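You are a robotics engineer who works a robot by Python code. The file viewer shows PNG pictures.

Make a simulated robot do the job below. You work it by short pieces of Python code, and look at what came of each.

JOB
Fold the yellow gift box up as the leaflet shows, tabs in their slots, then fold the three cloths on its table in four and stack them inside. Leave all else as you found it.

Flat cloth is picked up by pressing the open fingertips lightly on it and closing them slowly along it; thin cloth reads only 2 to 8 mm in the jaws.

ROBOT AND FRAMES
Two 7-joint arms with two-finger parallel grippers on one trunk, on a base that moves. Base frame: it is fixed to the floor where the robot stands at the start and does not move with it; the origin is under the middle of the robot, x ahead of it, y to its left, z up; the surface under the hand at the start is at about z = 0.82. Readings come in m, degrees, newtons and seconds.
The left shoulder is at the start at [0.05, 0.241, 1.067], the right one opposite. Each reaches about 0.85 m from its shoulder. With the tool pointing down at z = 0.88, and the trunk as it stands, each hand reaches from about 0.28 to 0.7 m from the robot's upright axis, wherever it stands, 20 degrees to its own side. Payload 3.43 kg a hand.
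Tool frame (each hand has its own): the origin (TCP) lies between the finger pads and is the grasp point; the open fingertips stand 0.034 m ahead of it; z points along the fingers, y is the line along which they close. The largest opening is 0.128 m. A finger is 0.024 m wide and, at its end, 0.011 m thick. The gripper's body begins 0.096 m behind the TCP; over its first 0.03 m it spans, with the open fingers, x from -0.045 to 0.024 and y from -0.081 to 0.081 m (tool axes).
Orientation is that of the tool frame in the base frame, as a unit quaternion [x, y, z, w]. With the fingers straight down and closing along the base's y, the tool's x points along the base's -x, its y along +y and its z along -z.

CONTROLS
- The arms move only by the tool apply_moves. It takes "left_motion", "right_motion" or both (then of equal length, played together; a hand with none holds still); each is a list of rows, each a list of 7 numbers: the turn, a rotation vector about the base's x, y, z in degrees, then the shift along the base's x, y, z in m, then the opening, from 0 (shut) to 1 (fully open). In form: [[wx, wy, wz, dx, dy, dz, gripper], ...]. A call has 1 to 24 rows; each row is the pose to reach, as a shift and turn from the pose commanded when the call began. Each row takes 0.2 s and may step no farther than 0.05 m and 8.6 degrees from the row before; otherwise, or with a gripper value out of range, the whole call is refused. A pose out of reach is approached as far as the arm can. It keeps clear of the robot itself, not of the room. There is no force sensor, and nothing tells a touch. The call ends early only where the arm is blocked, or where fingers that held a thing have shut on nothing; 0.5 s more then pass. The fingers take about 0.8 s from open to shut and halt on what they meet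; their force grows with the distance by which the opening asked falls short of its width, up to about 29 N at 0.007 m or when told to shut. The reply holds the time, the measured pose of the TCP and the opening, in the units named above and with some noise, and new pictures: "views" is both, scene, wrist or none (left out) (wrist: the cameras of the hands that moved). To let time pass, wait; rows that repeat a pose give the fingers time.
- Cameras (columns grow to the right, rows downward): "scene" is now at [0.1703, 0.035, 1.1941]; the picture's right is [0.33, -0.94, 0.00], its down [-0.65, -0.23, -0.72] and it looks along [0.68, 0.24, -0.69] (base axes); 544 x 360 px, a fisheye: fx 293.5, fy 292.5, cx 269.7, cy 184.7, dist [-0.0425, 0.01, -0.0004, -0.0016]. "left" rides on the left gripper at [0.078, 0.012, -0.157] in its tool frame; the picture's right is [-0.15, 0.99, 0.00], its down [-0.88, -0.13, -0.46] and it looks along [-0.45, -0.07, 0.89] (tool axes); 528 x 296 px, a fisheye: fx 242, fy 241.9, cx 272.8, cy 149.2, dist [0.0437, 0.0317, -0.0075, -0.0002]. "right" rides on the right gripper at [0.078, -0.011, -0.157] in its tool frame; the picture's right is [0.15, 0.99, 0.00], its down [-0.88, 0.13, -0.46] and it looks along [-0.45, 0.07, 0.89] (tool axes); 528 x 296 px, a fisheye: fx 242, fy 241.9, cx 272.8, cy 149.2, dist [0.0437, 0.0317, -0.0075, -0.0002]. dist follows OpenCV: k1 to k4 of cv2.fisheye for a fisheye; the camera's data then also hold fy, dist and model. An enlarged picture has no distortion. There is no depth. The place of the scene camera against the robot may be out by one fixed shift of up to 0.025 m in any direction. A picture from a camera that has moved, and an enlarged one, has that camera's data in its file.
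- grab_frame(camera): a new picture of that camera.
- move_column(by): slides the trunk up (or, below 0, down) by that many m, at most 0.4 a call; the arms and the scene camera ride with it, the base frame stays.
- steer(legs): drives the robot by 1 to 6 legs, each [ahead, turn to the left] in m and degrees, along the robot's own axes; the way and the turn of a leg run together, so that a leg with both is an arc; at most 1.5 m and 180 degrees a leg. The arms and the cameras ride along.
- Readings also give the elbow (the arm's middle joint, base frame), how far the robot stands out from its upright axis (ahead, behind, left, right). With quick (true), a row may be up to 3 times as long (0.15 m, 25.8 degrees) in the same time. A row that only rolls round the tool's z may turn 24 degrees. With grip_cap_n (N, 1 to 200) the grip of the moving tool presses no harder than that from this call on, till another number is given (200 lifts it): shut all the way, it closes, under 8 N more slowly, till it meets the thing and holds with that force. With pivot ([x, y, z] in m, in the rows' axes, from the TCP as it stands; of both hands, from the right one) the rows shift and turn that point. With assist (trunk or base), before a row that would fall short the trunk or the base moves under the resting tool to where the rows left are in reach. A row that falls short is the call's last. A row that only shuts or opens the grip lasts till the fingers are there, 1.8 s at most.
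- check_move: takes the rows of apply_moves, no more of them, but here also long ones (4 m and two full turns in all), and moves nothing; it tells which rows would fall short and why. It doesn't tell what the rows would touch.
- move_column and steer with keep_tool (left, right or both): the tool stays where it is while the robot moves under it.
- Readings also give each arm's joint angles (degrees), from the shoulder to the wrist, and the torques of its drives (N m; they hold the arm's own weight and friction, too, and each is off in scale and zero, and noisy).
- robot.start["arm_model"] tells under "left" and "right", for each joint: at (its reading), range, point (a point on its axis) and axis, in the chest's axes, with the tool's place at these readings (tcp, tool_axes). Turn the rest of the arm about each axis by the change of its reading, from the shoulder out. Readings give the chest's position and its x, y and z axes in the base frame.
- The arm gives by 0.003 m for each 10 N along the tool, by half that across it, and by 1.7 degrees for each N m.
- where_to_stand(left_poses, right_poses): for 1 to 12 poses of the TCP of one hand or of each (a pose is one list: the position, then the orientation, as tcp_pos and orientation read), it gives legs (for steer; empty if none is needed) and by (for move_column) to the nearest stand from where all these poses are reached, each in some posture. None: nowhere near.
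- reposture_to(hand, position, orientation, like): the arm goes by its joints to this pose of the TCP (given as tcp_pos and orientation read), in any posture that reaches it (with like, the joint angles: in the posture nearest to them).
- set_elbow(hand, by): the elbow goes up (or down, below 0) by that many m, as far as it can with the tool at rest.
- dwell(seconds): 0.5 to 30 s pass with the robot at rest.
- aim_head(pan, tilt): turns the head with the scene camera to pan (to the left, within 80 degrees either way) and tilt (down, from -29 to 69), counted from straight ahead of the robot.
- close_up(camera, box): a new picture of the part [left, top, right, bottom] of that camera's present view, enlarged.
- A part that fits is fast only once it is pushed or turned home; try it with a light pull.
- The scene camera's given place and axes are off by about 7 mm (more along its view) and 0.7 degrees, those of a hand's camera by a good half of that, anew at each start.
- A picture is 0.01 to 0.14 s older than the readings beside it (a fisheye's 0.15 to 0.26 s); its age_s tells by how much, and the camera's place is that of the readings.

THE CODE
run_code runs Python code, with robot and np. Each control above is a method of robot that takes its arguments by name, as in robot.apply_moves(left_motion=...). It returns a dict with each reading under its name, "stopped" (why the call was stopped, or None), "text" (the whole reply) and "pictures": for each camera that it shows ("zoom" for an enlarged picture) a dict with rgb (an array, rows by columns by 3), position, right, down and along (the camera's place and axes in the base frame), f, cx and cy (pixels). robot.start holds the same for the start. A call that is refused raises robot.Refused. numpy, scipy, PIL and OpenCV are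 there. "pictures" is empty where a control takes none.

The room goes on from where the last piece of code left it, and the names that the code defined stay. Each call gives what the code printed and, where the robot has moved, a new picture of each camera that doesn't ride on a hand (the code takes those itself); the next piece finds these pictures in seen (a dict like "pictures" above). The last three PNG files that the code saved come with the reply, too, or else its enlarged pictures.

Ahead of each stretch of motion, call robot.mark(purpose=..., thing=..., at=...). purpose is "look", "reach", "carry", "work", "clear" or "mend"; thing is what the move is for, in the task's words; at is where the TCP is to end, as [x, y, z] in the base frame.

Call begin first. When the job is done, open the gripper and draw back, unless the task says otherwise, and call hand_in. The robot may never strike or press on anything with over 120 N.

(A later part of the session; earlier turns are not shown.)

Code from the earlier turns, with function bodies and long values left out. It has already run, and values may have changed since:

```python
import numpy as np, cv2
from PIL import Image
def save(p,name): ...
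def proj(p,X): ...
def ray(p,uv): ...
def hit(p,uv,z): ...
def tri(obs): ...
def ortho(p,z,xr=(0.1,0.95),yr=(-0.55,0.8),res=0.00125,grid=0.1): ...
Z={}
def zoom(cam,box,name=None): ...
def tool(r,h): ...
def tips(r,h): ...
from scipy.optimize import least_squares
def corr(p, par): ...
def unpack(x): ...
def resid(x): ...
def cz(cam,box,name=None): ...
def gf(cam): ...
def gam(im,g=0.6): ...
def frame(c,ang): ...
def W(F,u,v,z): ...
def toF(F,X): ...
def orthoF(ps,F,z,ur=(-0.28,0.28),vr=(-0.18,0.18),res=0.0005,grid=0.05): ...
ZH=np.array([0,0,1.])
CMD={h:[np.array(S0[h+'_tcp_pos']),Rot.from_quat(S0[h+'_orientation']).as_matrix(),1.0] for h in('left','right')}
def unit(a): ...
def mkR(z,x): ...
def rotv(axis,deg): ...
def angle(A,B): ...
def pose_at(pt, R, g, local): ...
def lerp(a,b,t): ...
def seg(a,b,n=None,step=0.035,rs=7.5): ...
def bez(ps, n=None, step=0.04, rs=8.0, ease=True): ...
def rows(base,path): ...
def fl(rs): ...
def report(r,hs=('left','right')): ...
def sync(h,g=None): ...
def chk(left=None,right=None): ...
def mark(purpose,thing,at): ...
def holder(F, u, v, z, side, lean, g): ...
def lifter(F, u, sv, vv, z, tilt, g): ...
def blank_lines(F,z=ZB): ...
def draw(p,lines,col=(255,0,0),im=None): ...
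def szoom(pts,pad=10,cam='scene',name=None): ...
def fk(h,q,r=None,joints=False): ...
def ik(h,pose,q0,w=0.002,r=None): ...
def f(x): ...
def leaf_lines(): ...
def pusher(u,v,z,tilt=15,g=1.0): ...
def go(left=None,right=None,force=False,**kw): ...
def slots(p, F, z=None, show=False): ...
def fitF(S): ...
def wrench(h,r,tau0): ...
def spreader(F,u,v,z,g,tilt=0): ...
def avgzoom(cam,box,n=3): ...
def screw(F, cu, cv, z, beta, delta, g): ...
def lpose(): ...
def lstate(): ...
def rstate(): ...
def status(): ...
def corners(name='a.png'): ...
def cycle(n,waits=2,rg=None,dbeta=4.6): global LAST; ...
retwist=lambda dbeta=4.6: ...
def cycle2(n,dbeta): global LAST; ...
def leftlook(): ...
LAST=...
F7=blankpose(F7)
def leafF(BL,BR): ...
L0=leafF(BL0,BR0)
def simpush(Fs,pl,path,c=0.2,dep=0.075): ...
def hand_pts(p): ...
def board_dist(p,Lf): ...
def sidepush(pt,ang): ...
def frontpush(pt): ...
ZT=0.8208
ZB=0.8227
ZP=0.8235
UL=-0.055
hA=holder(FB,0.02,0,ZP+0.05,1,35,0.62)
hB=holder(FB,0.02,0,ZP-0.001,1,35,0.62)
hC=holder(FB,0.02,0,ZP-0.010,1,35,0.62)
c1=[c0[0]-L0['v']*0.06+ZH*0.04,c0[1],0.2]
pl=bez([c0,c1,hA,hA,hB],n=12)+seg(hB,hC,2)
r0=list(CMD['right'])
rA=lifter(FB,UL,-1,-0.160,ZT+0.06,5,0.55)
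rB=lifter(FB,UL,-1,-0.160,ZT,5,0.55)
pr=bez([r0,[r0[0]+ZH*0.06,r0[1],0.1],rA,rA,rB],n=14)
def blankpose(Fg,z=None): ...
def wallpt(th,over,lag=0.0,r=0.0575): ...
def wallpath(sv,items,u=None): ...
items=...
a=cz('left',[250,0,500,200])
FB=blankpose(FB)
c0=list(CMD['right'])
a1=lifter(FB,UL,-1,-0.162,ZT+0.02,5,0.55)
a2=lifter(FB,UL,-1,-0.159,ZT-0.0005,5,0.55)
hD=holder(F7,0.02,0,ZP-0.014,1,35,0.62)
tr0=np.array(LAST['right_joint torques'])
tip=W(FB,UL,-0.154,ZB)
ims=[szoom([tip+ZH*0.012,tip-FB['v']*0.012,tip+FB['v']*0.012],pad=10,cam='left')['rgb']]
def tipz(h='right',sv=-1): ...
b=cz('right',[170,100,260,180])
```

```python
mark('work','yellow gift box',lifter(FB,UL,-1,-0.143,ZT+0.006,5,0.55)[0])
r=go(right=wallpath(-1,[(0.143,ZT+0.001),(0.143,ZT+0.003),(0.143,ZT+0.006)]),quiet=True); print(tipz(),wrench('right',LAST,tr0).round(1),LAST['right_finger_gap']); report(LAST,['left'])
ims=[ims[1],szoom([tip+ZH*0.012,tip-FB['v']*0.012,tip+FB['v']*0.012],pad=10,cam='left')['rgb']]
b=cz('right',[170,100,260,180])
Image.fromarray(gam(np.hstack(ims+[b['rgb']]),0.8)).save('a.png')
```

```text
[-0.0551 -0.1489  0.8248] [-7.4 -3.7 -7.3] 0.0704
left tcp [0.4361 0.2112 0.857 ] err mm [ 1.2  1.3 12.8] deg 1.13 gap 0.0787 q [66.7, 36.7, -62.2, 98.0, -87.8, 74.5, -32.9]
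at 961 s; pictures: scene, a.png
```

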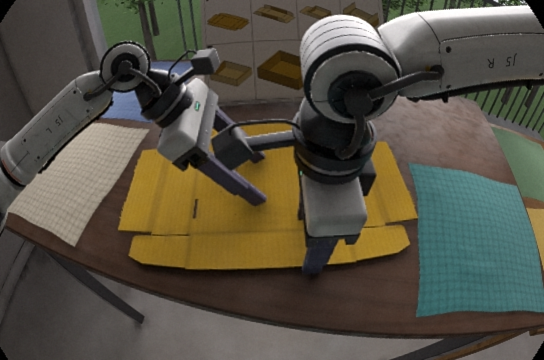

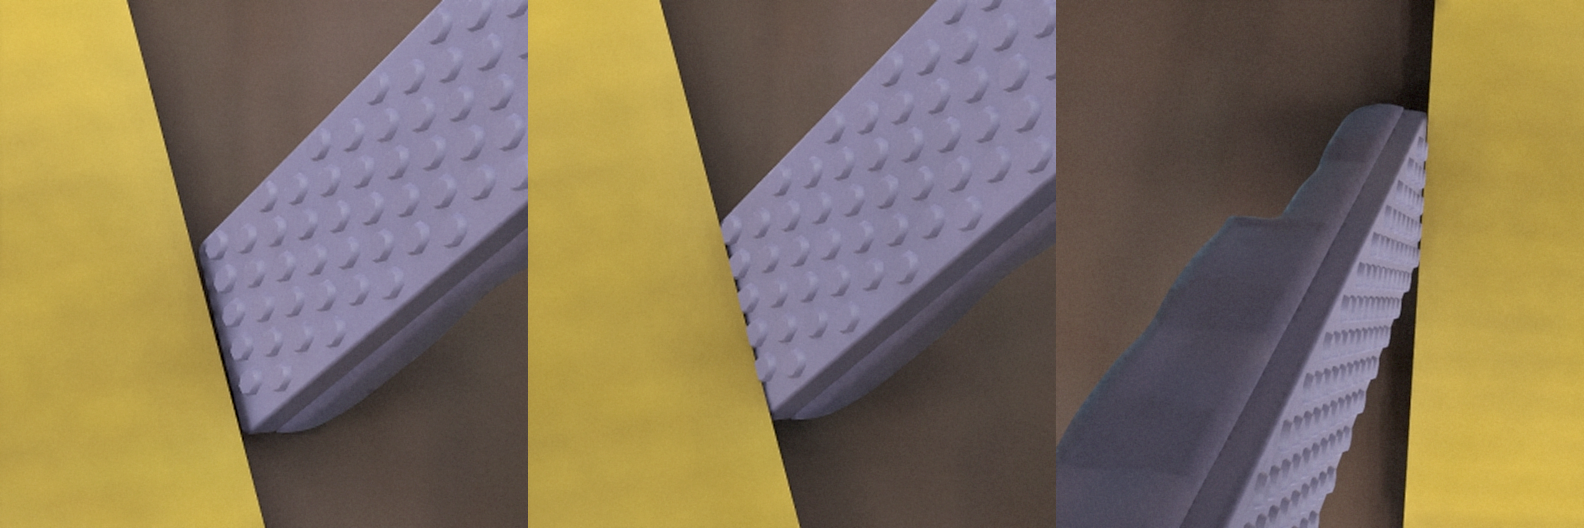

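```python
FB=frame(W(F7,0,0.004,0),F7['ang'])
items=[wallpt(t,o,l) for t,o,l in((10,0.007,-0.001),(16,0.007,-0.001),(23,0.007,-0.001),(31,0.0065,0),(40,0.006,0.001),(50,0.005,0.004))]
mark('work','yellow gift box',lifter(FB,UL,-1,-0.087,ZT+0.04,5,0.55)[0])
r=go(right=wallpath(-1,items),quiet=True); print(tipz(),wrench('right',LAST,tr0).round(1),LAST['right_finger_gap']); report(LAST,['left'])
b=cz('right',[130,20,370,220]); a=cz('left',[250,0,500,200])
Image.fromarray(gam(np.hstack([a['rgb'],b['rgb']]),0.8)).save('a.png')
```

```text
[-0.0543 -0.1299  0.8603] [-0.4  0.3 -4.8] 0.069
left tcp [0.4363 0.2113 0.857 ] err mm [ 1.4  1.4 12.8] deg 1.27 gap 0.0787 q [66.7, 36.7, -62.1, 98.0, -87.7, 74.5, -32.9]
at 963 s; pictures: scene, a.png
```

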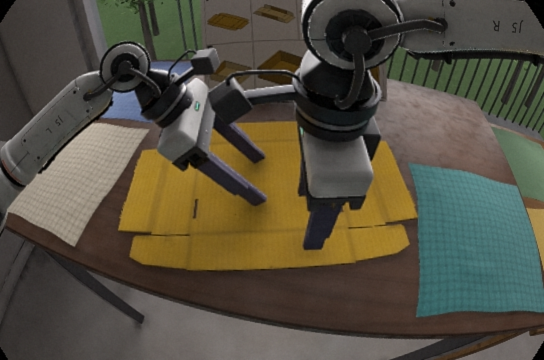

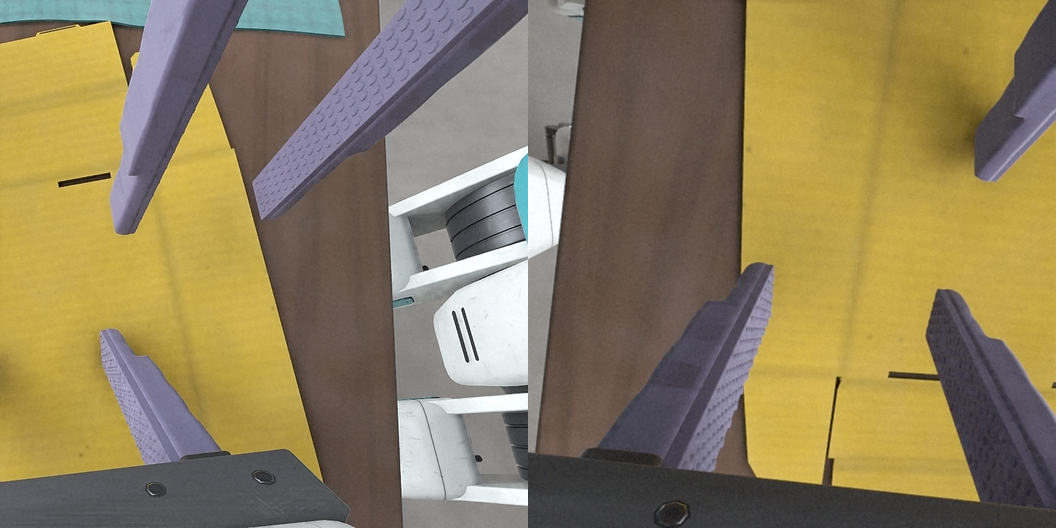

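```python
# where is the near edge now?
pl_=szoom([W(FB,-0.12,-0.16,ZB),W(FB,-0.12,-0.03,ZB),W(FB,-0.02,-0.16,ZB)],pad=10,cam='left')
sc_=szoom([W(FB,0.22,-0.16,ZB),W(FB,0.0,-0.03,ZB)],pad=10)
Image.fromarray(np.hstack([draw(pl_,blank_lines(FB,ZB)),draw(sc_,blank_lines(FB,ZB))[:528]])).save('b.png')
mark('mend','yellow gift box',lifter(FB,UL,-1,-0.147,ZT,5,0.55)[0])
UL=-0.045
c0=list(CMD['right']); a1=lifter(FB,UL,-1,-0.162,ZT+0.02,2,0.55); a2=lifter(FB,UL,-1,-0.158,ZT-0.0005,3,0.55)
hD=holder(F7,0.02,0,ZP-0.019,1,35,0.62)
def wallpath(sv,items,u=None,tilt=3):
    return [lifter(FB,UL if u is None else u,sv,sv*v,z,tilt,0.55) for v,z in items]
r=go(right=bez([c0,a1,a2],n=4)+wallpath(-1,[(0.152,ZT-0.0005),(0.146,ZT-0.0005),(0.141,ZT-0.0005)]),left=seg(CMD['left'],hD,5))
trF=np.array([10.5, 0.56, 5.08, -2.43, -0.07, -0.13, 0.02])
print(tipz(),wrench('right',LAST,tr0).round(1))
ims=[]
def edgeview(): return szoom([tip+ZH*0.02+FB['u']*0.01,tip-FB['v']*0.008+FB['u']*0.01,tip+FB['v']*0.016+FB['u']*0.01],pad=10,cam='left')['rgb']
ims.append(edgeview())
for dz in(0.004,0.008,0.012):
    t=tipz(); th=np.arcsin(np.clip((t[2]-ZT+0.003)/0.0575,0,1))
    r=go(right=wallpath(-1,[(0.141-0.0575*(1-np.cos(th)),ZT+dz)]),quiet=True)
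    print(dz,tipz(),wrench('right',LAST,tr0).round(1),LAST['right_finger_gap'],'left err',((np.array(LAST['left_tcp_pos'])-CMD['left'][0])*1000).round(1))
    ims.append(edgeview())
Image.fromarray(gam(np.vstack([np.hstack(ims[:2]),np.hstack(ims[2:])]),0.8)).save('a.png')
```

```text
t 964.4
left tcp [0.4368 0.2117 0.8569] err mm [ 1.9  1.8 17.7] deg 1.55 gap 0.0784 q [66.5, 36.7, -62.0, 97.6, -87.6, 74.2, -33.3]
right tcp [0.3595 0.0983 0.8562] err mm [-8.6 -2.7  0.1] deg 1.1 gap 0.0711 q [115.6, 16.7, -112.1, 110.6, -72.5, 69.1, -6.4]
[-0.0445 -0.151   0.821 ] [-12.8  -5.2  -2. ]
0.004 [-0.0448 -0.1506  0.8231] [-11.8  -4.   -7.6] 0.0713 left err [ 2.2  2.  17.7]
0.008 [-0.045  -0.1498  0.8268] [-11.5  -4.2  -7.1] 0.0711 left err [ 2.4  2.  17.7]
0.012 [-0.0449 -0.1494  0.8299] [-11.5  -4.7  -8.2] 0.0713 left err [ 2.4  2.  17.7]
at 966 s; pictures: scene, b.png, a.png
```

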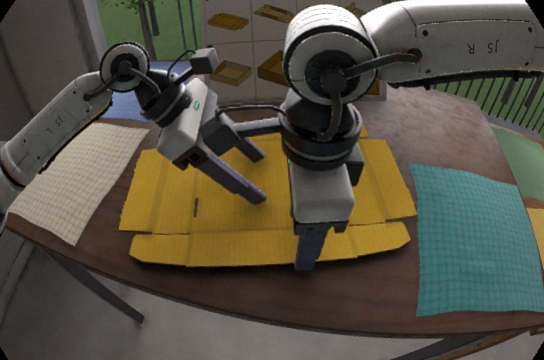

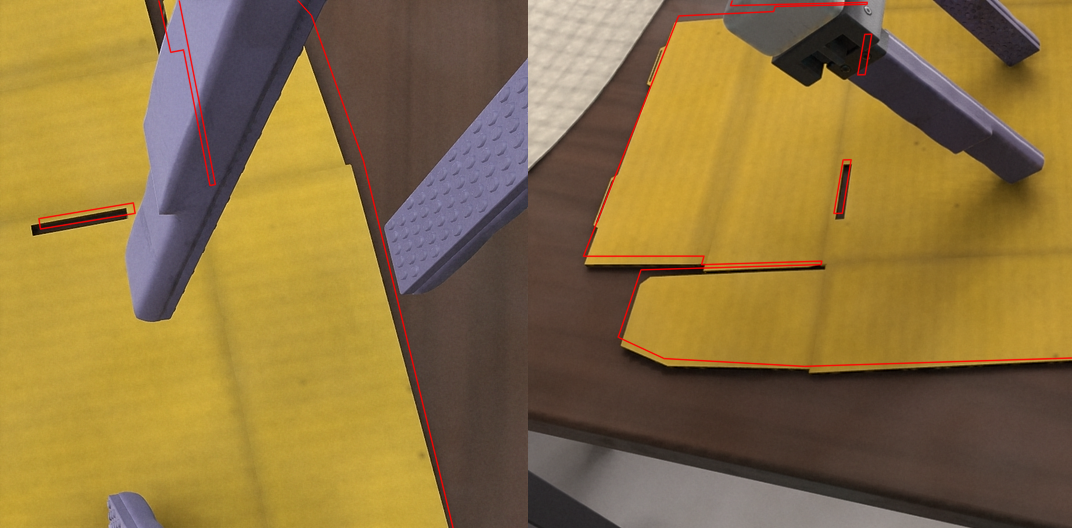

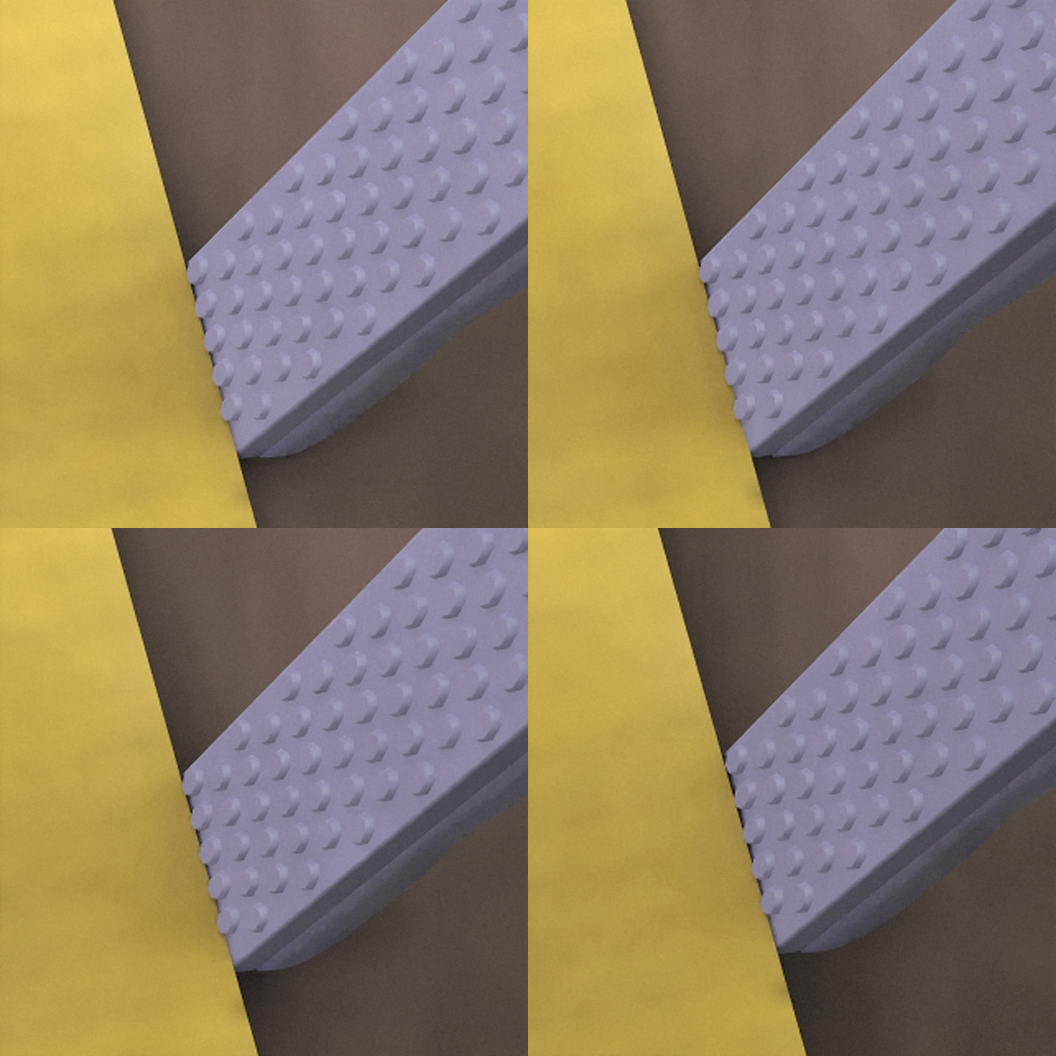

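```python
FB=frame(W(FB,0,0.0035,0),FB['ang'])
ims=[]
mark('work','yellow gift box',lifter(FB,UL,-1,-0.125,ZT+0.04,3,0.55)[0])
for th,o,l in((15,0.0098,-0.002),(21,0.0098,-0.002),(28,0.0095,-0.001),(36,0.009,0.0)):
    r=go(right=wallpath(-1,[wallpt(th,o,l)]),quiet=True); t=tipz(); F=wrench('right',LAST,tr0)
    print(th,t,'angle',np.degrees(np.arctan2(t[2]-ZT,-t[1]-0.0965)).round(1),'r',np.hypot(t[2]-ZT,-t[1]-0.0965).round(4),'Fv',(F@FB['v']).round(1),'Fz',(F[2]+4.8).round(1),'left err',((np.array(LAST['left_tcp_pos'])-CMD['left'][0])*1000).round(1))
    ims.append(szoom([t_ for t_ in(W(FB,UL,t[1]-0.012,t[2]-0.006),W(FB,UL,t[1]+0.014,t[2]+0.02))],pad=10,cam='left')['rgb'])
    if F@FB['v']>-2: break
while len(ims)<4: ims.append(ims[-1]*0)
Image.fromarray(gam(np.vstack([np.hstack(ims[:2]),np.hstack(ims[2:])]),0.8)).save('a.png')
```

```text
15 [-0.0452 -0.152   0.8351] angle 14.4 r 0.0573 Fv -12.9 Fz -4.6 left err [ 2.4  2.  17.7]
21 [-0.045  -0.1502  0.8414] angle 21.0 r 0.0575 Fv -12.5 Fz -3.4 left err [ 2.4  2.  17.7]
28 [-0.045  -0.1477  0.847 ] angle 27.1 r 0.0575 Fv -12.4 Fz -2.3 left err [ 2.4  2.  17.7]
36 [-0.0448 -0.1438  0.8538] angle 34.9 r 0.0577 Fv -12.0 Fz -0.6 left err [ 2.4  2.  17.7]
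at 968 s; pictures: scene, a.png
```

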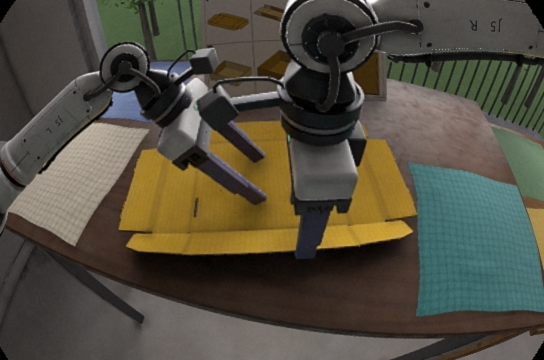

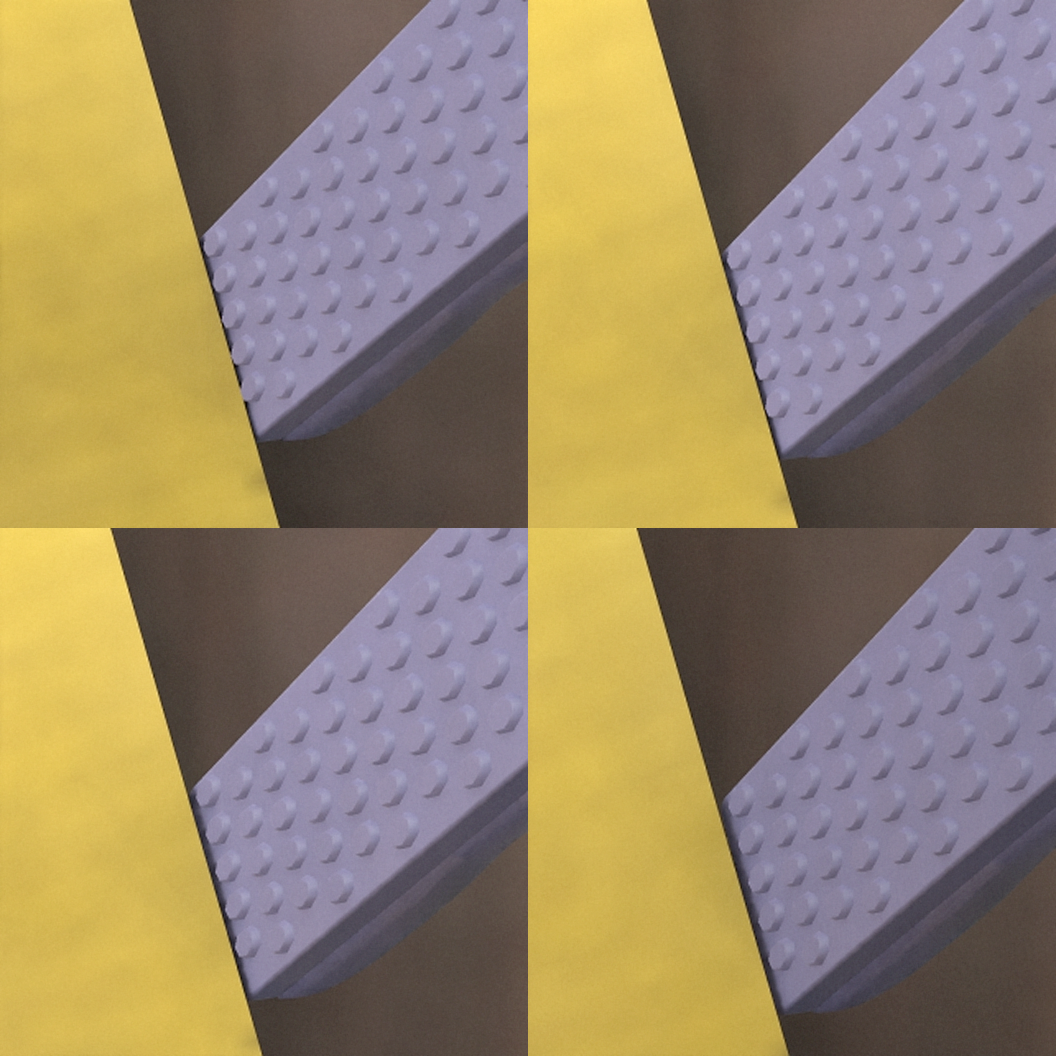

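```python
items=[wallpt(t,o,l) for t,o,l in((45,0.0085,0.002),(55,0.008,0.004),(65,0.008,0.007),(75,0.0075,0.010),(85,0.007,0.012))]+[(0.089,ZT+0.044),(0.083,ZT+0.0435),(0.080,ZT+0.043)]
mark('work','yellow gift box',lifter(FB,UL,-1,-0.08,ZT+0.043,3,0.55)[0])
r=go(right=wallpath(-1,items),quiet=True); t=tipz(); F=wrench('right',LAST,tr0)
print(t,'angle',np.degrees(np.arctan2(t[2]-ZT,-t[1]-0.0965-0.0013)).round(1),'Fv',(F@FB['v']).round(1),'Fz',(F[2]+4.8).round(1),'left err',((np.array(LAST['left_tcp_pos'])-CMD['left'][0])*1000).round(1))
a=szoom([W(FB,0.22,-0.12,ZB),W(FB,0.05,-0.03,ZB),W(FB,0.2,-0.1,ZB+0.06)],pad=10,name='x1')
mark('clear','yellow gift box',lifter(FB,UL,-1,-0.1,ZT+0.08,3,0.55)[0])
r=go(right=wallpath(-1,[(0.092,ZT+0.044),(0.104,ZT+0.05),(0.106,ZT+0.072)]),quiet=True)
b=szoom([W(FB,0.22,-0.12,ZB),W(FB,0.05,-0.03,ZB),W(FB,0.2,-0.1,ZB+0.06)],pad=10,name='x2')
Image.fromarray(gam(np.hstack([a['rgb'],b['rgb']]),0.8)).save('a.png')
pl_=gf('left'); pr_=gf('right')
Image.fromarray(cv2.resize(np.vstack([pl_['rgb'],pr_['rgb']]),None,fx=2,fy=2,interpolation=cv2.INTER_CUBIC)).save('b.png')
```

```text
[-0.0439 -0.0805  0.8638] angle 111.9 Fv -0.4 Fz -1.1 left err [ 2.4  2.  17.6]
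at 972 s; pictures: scene, a.png, b.png
```

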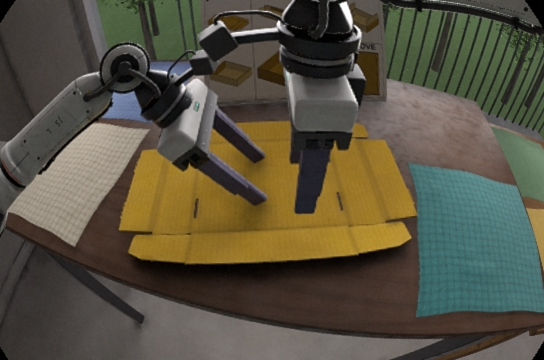

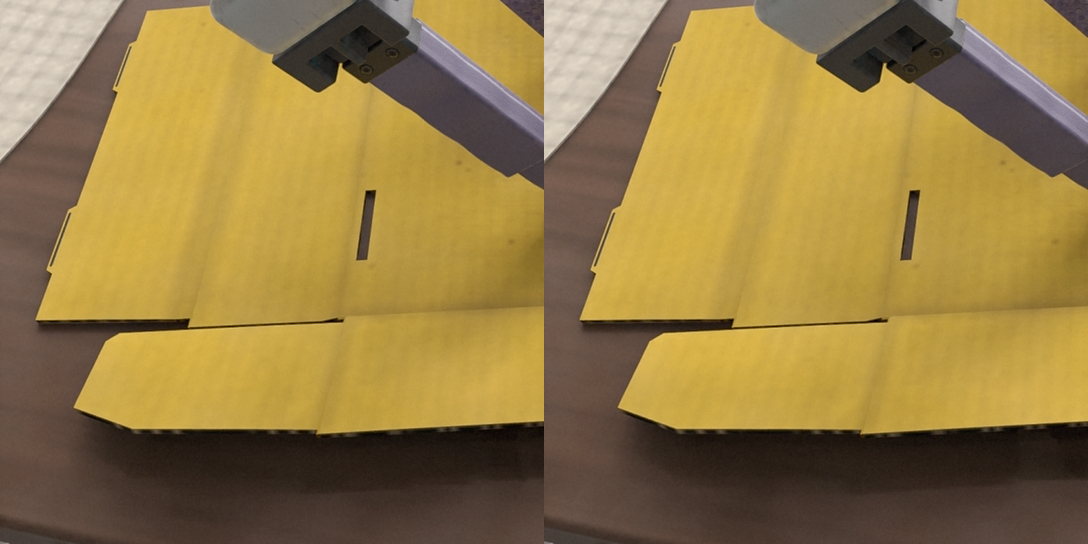

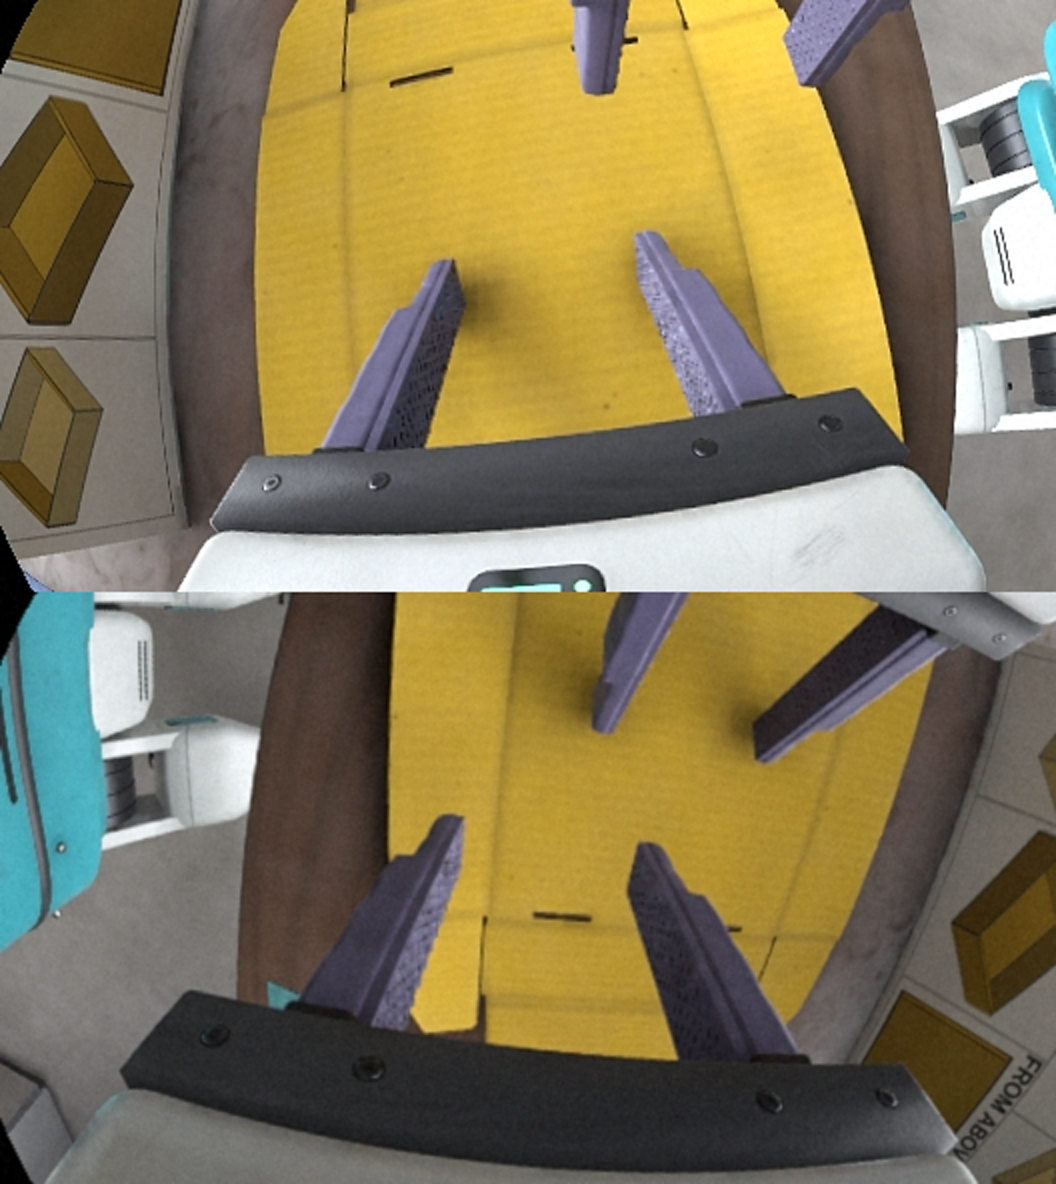

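```python
def boxgeom(F,A):
    # A: wn, wf (long walls), e(su,sv) ears, o(su) outer wall, s(su) strip, i(su) inner wall; degrees. Returns panel outlines (card mid-plane).
    P={}; z0=0.8214
    def Wp(p): return W(F,p[0],p[1],z0+p[2])
    for sv,k in((-1,'wn'),(1,'wf')):
        t=np.radians(A.get(k,0)); d=np.array([0,sv*np.cos(t),np.sin(t)]); n=np.array([0,-sv*np.sin(t),np.cos(t)]); o=np.array([0,sv*0.0965,0])
        ux=np.array([1.,0,0])
        P[k]=[Wp(o+ux*a+d*b) for a,b in((0.1155,0),(0.1155,0.0575),(-0.1155,0.0575),(-0.1155,0),(0.1155,0))]
        for su in(1,-1):
            ek='e'+('L' if su>0 else 'R')+k[1]; e=np.radians(A.get(ek,0)); a=su*ux*np.cos(e)+n*np.sin(e)
            P[ek]=[Wp(o+su*ux*0.1145+a*l+d*b) for l,b in((0,0.0565),(0.0675,0.0515),(0.0925,0.040),(0.0925,0.0075),(0.0885,0.0035),(0,0.0035))]
    for su,s in((1,'L'),(-1,'R')):
        o=np.array([su*0.1175,0,0]); t=0; vy=np.array([0,1.,0])
        for k,l,w0,w1 in(('o',0.0595,0.098,0.098),('s',0.0065,0.093,0.093),('i',0.0555,0.093,0.091)):
            t+=np.radians(A.get(k+s,0)); d=np.array([su*np.cos(t),0,np.sin(t)]); o2=o+d*l
            P[k+s]=[Wp(p) for p in(o-vy*w0,o2-vy*w1,o2+vy*w1,o+vy*w0,o-vy*w0)]; o=o2
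    for su in(1,-1):
        for sv in(1,-1): P['slot%d%d'%(su,sv)]=[W(F,a,b,ZB) for a,b in((su*0.1095,sv*0.033),(su*0.114,sv*0.033),(su*0.114,sv*0.069),(su*0.1095,sv*0.069),(su*0.1095,sv*0.033))]
    return P
def blankpose(Fg,cams=('scene',)):
    S={}
    for cam in cams:
        for su in(1,-1):
            try: S={**slots(szoom([W(Fg,su*0.13,-0.09,ZB),W(Fg,su*0.09,0.09,ZB)],cam=cam),Fg),**S}
            except robot.Refused: pass
    if len(S)<2: print('slots hidden',list(S)); return Fg
    F,e=fitF(S); print(list(S.keys()),F['c'].round(4),round(F['ang'],2),'shift',toF(Fg,F['c']).round(4),round(e,4)); return F
FB=blankpose(FB)
def fitangle(F,A,key,panel,idx,p,uv):
    s=least_squares(lambda x: proj(p,boxgeom(F,{**A,key:x[0]})[panel][idx])-np.array(uv),[A.get(key,0)+5.]); print(key,s.x.round(1),s.fun.round(1)); return s.x[0]
A={'wn':13}
A['wn']=fitangle(FB,A,'wn','wn',1,Z['x2'],(317,434))
a=szoom([W(FB,0.25,-0.17,ZB),W(FB,-0.25,-0.17,ZB),W(FB,0,0.17,ZB)],pad=3)
Image.fromarray(np.hstack([draw(Z['x2'],boxgeom(FB,A).values()),draw(a,boxgeom(FB,A).values())])).save('a.png')
```

```text
[(-1, -1), (1, -1)] [0.4512 0.1848 0.    ] 24.14 shift [ 0.0003 -0.0021  0.    ] 0.0003
wn [15.] [-1.   0.3]
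at 972 s; pictures: a.png
```

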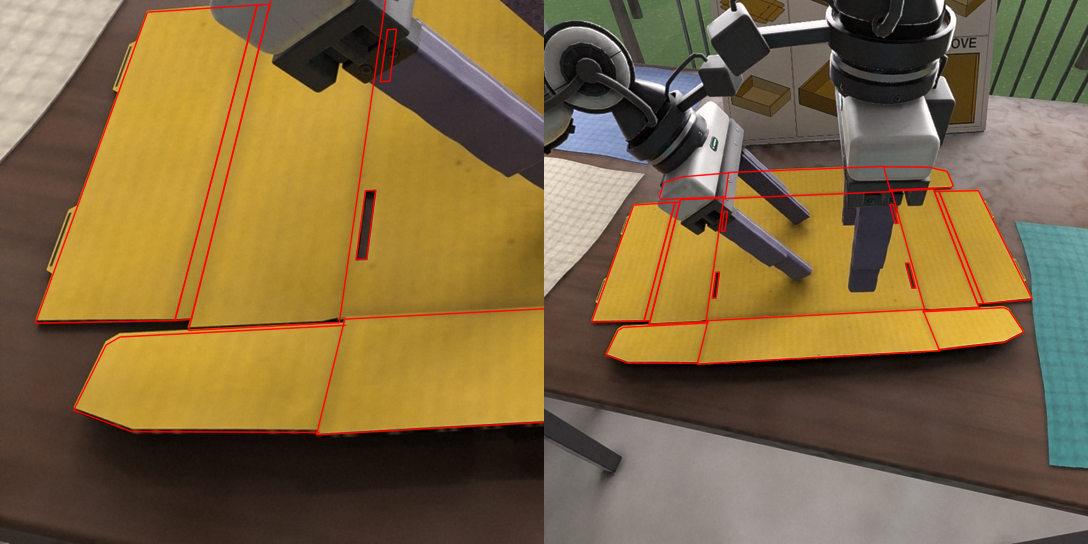

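```python
TI=10
c0=list(CMD['right']); a1=lifter(FB,UL,-1,-0.175,ZT+0.05,TI,0.55); a2=lifter(FB,UL,-1,-0.158,ZT+0.003,TI,0.55)
items=[(0.149,ZT+0.003)]+[wallpt(t,o,l) for t,o,l in((18,0.008,0.0115),(26,0.010,0.011),(35,0.011,0.011),(45,0.011,0.011),(55,0.0105,0.011),(65,0.010,0.011),(75,0.0095,0.011),(85,0.009,0.0115))]+[(0.086,ZT+0.0455),(0.079,ZT+0.0445)]
mark('work','yellow gift box',lifter(FB,UL,-1,-0.079,ZT+0.0445,TI,0.55)[0])
r=go(right=bez([c0,a1,[a2[0]-FB['v']*0.008+ZH*0.01,a2[1],a2[2]],a2],n=6)+wallpath(-1,items,tilt=TI),quiet=True); t=tipz(); F=wrench('right',LAST,tr0)
print(t,'angle',np.degrees(np.arctan2(t[2]-ZT,-t[1]-0.0965-0.0013)).round(1),'Fv',(F@FB['v']).round(1),'Fz',(F[2]+4.8).round(1),'left err',((np.array(LAST['left_tcp_pos'])-CMD['left'][0])*1000).round(1))
A['wn']=100
a=szoom([W(FB,0.22,-0.12,ZB),W(FB,0.05,-0.03,ZB),W(FB,0.2,-0.1,ZB+0.06)],pad=10,name='x1')
Image.fromarray(gam(draw(a,boxgeom(FB,A).values()),0.8)).save('a.png')
```

```text
[-0.0442 -0.0819  0.8643] angle 110.1 Fv -5.9 Fz -1.5 left err [ 2.4  2.  17.6]
at 976 s; pictures: scene, a.png
```

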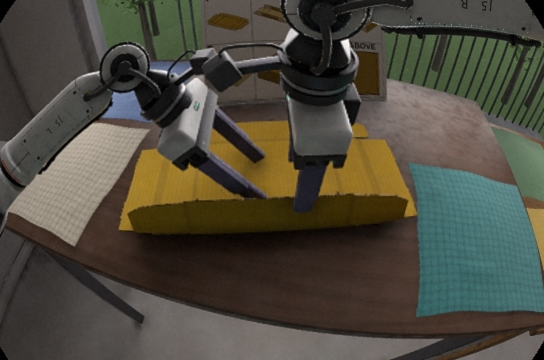

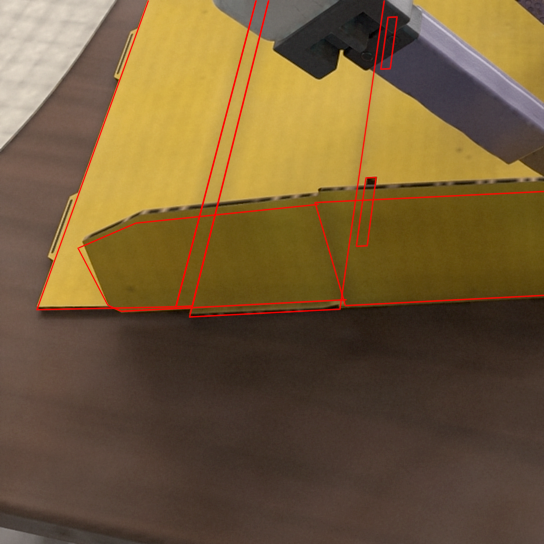

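```python
A['wn']=fitangle(FB,A,'wn','wn',1,Z['x1'],(319,191))
mark('clear','yellow gift box',lifter(FB,UL,-1,-0.115,ZT+0.046,TI,0.55)[0])
r=go(right=wallpath(-1,[(0.095,ZT+0.045),(0.115,ZT+0.046)],tilt=TI),quiet=True); print(tipz(),wrench('right',LAST,tr0).round(1))
a=szoom([W(FB,0.22,-0.12,ZB),W(FB,0.05,-0.03,ZB),W(FB,0.2,-0.1,ZB+0.06)],pad=10,name='x1')
A['wn']=90
Image.fromarray(gam(draw(a,boxgeom(FB,A).values()),0.8)).save('a.png')
```

```text
wn [106.4] [-1.1 -0.4]
[-0.0444 -0.1145  0.8657] [-0.7  0.  -6.7]
at 977 s; pictures: scene, a.png
```

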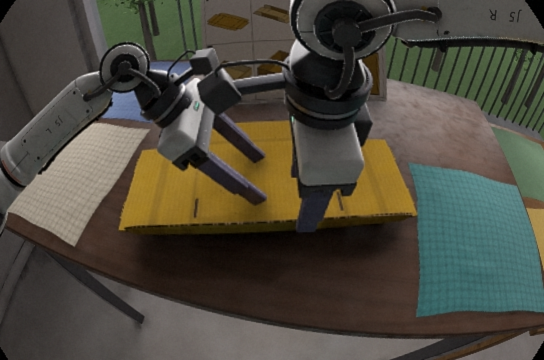

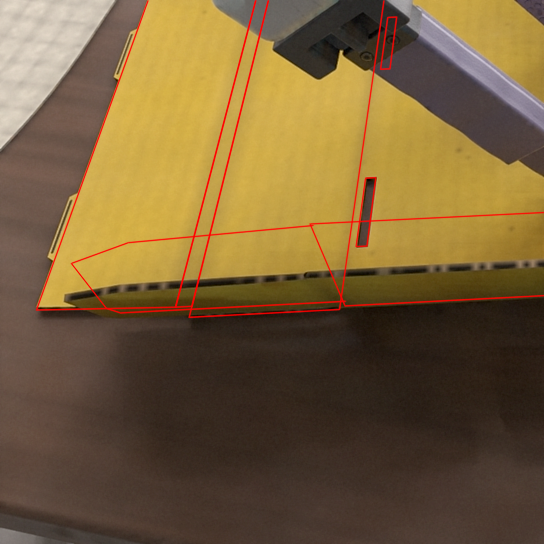

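```python
A['wn']=fitangle(FB,{'wn':70},'wn','wn',1,Z['x1'],(305,275))
def overpt(th,rad=0.048,f=0.004):
    t=np.radians(th); return 0.0965+rad*np.cos(t)+(0.0013-f)*np.sin(t), ZT+0.0006+rad*np.sin(t)-(0.0013-0.6*f)*np.cos(t)
hD=holder(F7,0.02,0,ZP-0.019,1,35,0.36)
items=[overpt(t) for t in(82,97,110,120,128,134)]
mark('work','yellow gift box',lifter(FB,UL,-1,-items[-1][0],items[-1][1],TI,0.55)[0])
r=go(left=seg(CMD['left'],hD,2),right=wallpath(-1,items,tilt=TI),quiet=True); t=tipz(); F=wrench('right',LAST,tr0)
print(t,'angle',np.degrees(np.arctan2(t[2]-ZT,-t[1]-0.0965-0.0013)).round(1),'Fv',(F@FB['v']).round(1),'Fz',(F[2]+4.8).round(1),LAST['left_finger_gap'])
a=szoom([W(FB,0.22,-0.12,ZB),W(FB,0.05,-0.03,ZB),W(FB,0.2,-0.1,ZB+0.06)],pad=10,name='x1')
mark('clear','yellow gift box',lifter(FB,UL,-1,-0.115,ZT+0.055,TI,0.55)[0])
r=go(right=wallpath(-1,[(0.08,ZT+0.048),(0.10,ZT+0.05),(0.115,ZT+0.051)],tilt=TI),quiet=True)
b=szoom([W(FB,0.22,-0.12,ZB),W(FB,0.05,-0.03,ZB),W(FB,0.2,-0.1,ZB+0.06)],pad=10,name='x2')
Image.fromarray(gam(np.hstack([draw(a,boxgeom(FB,{'wn':133}).values()),draw(b,boxgeom(FB,{'wn':90}).values())]),0.8)).save('a.png')
```

```text
wn [70.3] [-1.1 -0.1]
[-0.0439 -0.0625  0.8575] angle 133.9 Fv -3.6 Fz 2.9 0.049
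at 979 s; pictures: scene, a.png
```

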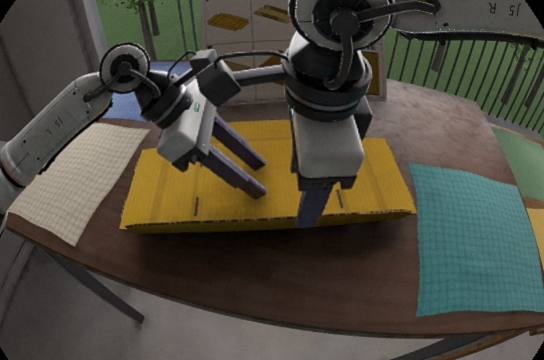

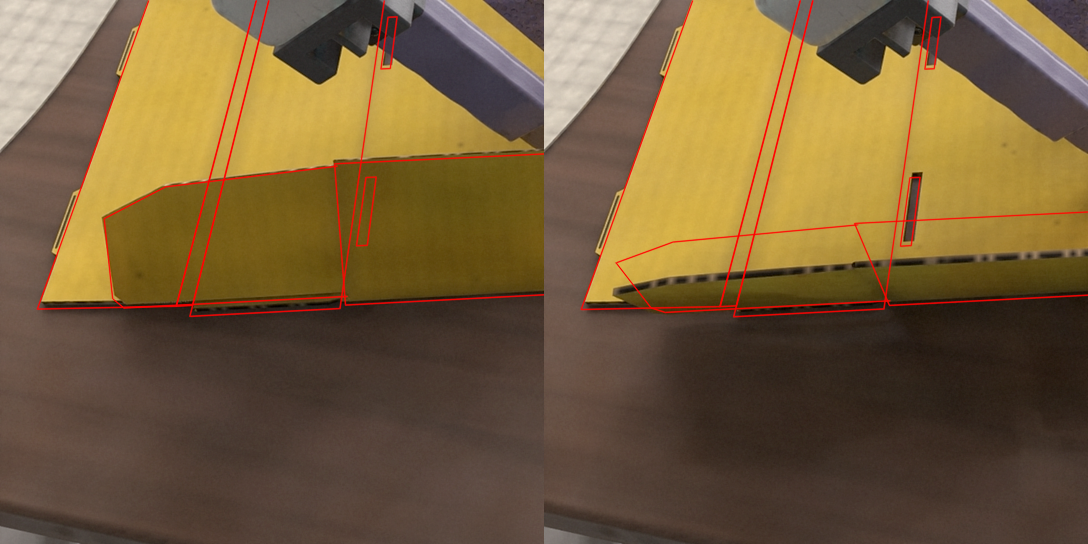

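```python
print(tipz(),wrench('right',LAST,tr0).round(1),LAST['right_joint torques'])
mark('clear','yellow gift box',lifter(FB,UL,-1,-0.15,ZT+0.05,TI,0.55)[0])
r=go(right=wallpath(-1,[(0.13,ZT+0.048),(0.15,ZT+0.045)],tilt=TI),quiet=True); print(tipz(),wrench('right',LAST,tr0).round(1),LAST['right_joint torques'])
FB=blankpose(FB)
b=szoom([W(FB,0.22,-0.14,ZB),W(FB,0.05,-0.03,ZB),W(FB,0.2,-0.1,ZB+0.06)],pad=10,name='x2')
Image.fromarray(gam(draw(b,boxgeom(FB,{'wn':70}).values()),0.8)).save('a.png')
```

```text
[-0.0447 -0.1149  0.8717] [-0.3  1.  -6.4] [11.03, 1.72, 5.34, -3.36, -0.03, 0.09, -0.02]
[-0.0442 -0.1499  0.8656] [-0.4  0.7 -5.5] [10.41, 2.05, 5.08, -3.13, -0.01, 0.07, -0.06]
slots hidden [(1, -1)]
at 980 s; pictures: scene, a.png
```

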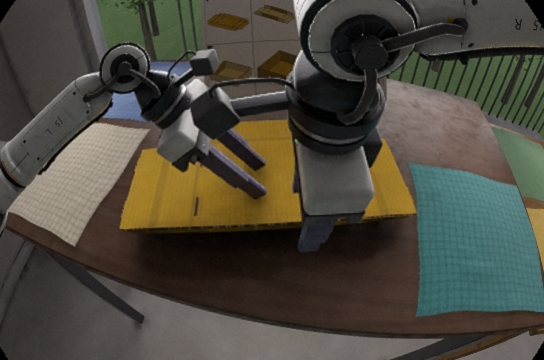

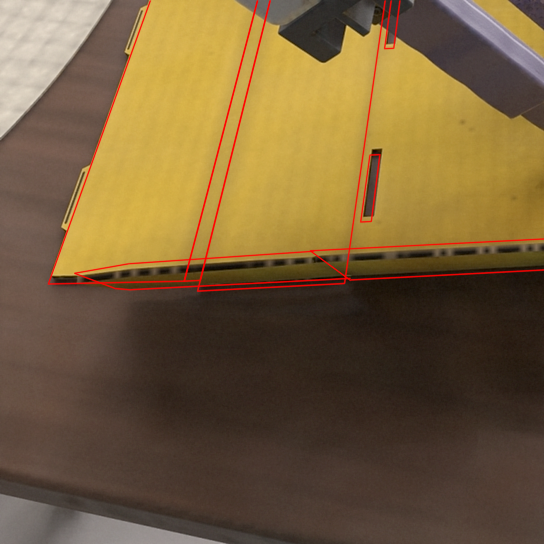

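```python
FB=frame(W(FB,0,0.002,0),FB['ang'])
hD=holder(F7,0.02,0,ZP-0.019,1,35,0.16)
items=[overpt(t,0.046,0.002) for t in(66,90,112,132,148,160,169)]
mark('work','yellow gift box',lifter(FB,UL,-1,-items[-1][0],items[-1][1],TI,0.55)[0])
r=go(left=seg(CMD['left'],hD,2),right=wallpath(-1,items,tilt=TI),quiet=True); t=tipz(); F=wrench('right',LAST,tr0)
print(t,'angle',np.degrees(np.arctan2(t[2]-ZT,-t[1]-0.0965-0.0013)).round(1),'Fv',(F@FB['v']).round(1),'Fz',(F[2]+5.5).round(1),LAST['left_finger_gap'],r['stopped'])
a=szoom([W(FB,0.22,-0.12,ZB),W(FB,0.05,-0.03,ZB),W(FB,0.2,-0.1,ZB+0.06)],pad=10,name='x1')
LAST=robot.dwell(seconds=1.5); F=wrench('right',LAST,tr0); print(tipz(),(F@FB['v']).round(1),(F[2]+5.5).round(1))
items=[overpt(t,0.05,-0.002) for t in(150,125,100)]+[(0.12,ZT+0.058),(0.125,ZT+0.075)]
mark('clear','yellow gift box',lifter(FB,UL,-1,-0.125,ZT+0.075,TI,0.55)[0])
r=go(right=wallpath(-1,items,tilt=TI),quiet=True)
b=szoom([W(FB,0.22,-0.12,ZB),W(FB,0.05,-0.03,ZB),W(FB,0.2,-0.1,ZB+0.06)],pad=10,name='x2')
Image.fromarray(gam(np.hstack([draw(a,boxgeom(FB,{'wn':167}).values()),draw(b,boxgeom(FB,{'wn':85}).values())]),0.8)).save('a.png')
```

```text
[-0.0437 -0.0551  0.8448] angle 150.7 Fv -9.5 Fz 25.0 0.023 None
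[-0.0438 -0.051   0.8381] -3.4 13.4
at 986 s; pictures: scene, a.png
```

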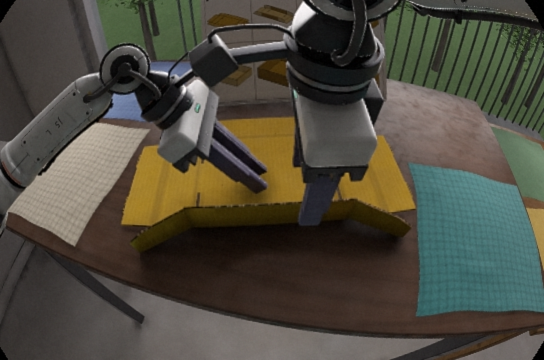

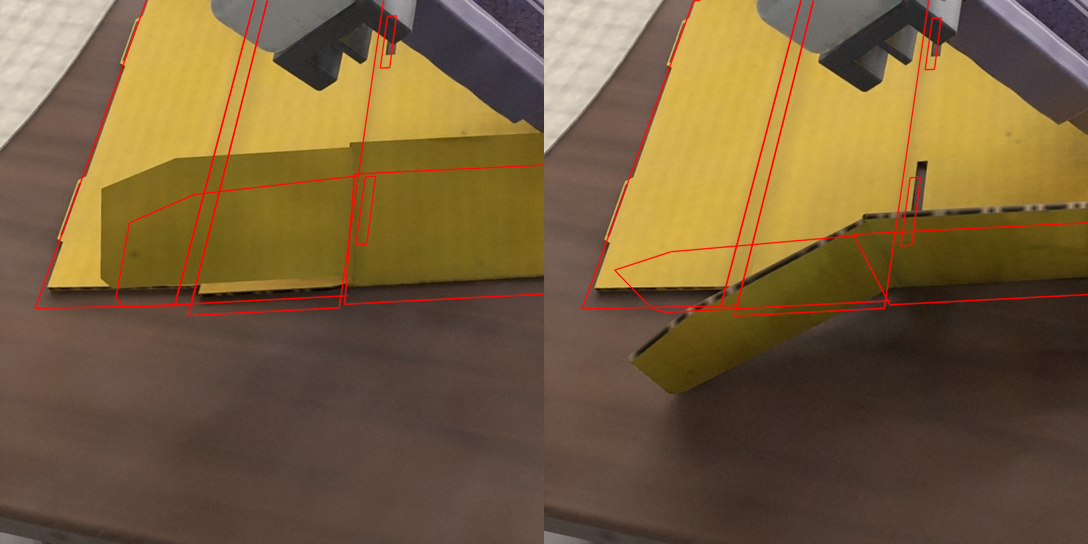

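```python
report(LAST)
Fg=frame(W(FB,0,0.008,0),FB['ang'])
FB=blankpose(Fg,cams=('scene','left','right'))
A={'wn':86,'eLn':-38,'eRn':-38}
a=szoom([W(FB,0.25,-0.17,ZB),W(FB,-0.25,-0.17,ZB),W(FB,0,0.17,ZB)],pad=3)
Image.fromarray(cv2.resize(draw(a,boxgeom(FB,A).values()),None,fx=1.8,fy=1.8,interpolation=cv2.INTER_CUBIC)).save('a.png')
pl_=gf('left'); pr_=gf('right')
Image.fromarray(cv2.resize(np.vstack([draw(pl_,boxgeom(FB,A).values()),draw(pr_,boxgeom(FB,A).values())]),None,fx=2,fy=2,interpolation=cv2.INTER_CUBIC)).save('b.png')
```

```text
left tcp [0.4335 0.2082 0.8568] err mm [-1.4 -1.7 17.6] deg 1.77 gap 0.023 q [66.3, 36.8, -62.1, 98.5, -87.5, 74.0, -33.2]
right tcp [0.3821 0.1055 0.9351] err mm [-1.5  0.3 -0.3] deg 0.29 gap 0.069 q [124.3, 18.9, -107.1, 110.2, -70.7, 74.1, -8.5]
[(-1, -1), (1, -1), (-1, 1)] [0.4636 0.1905 0.    ] 24.47 shift [0.0002 0.0036 0.    ] 0.0012
at 986 s; pictures: a.png, b.png
```

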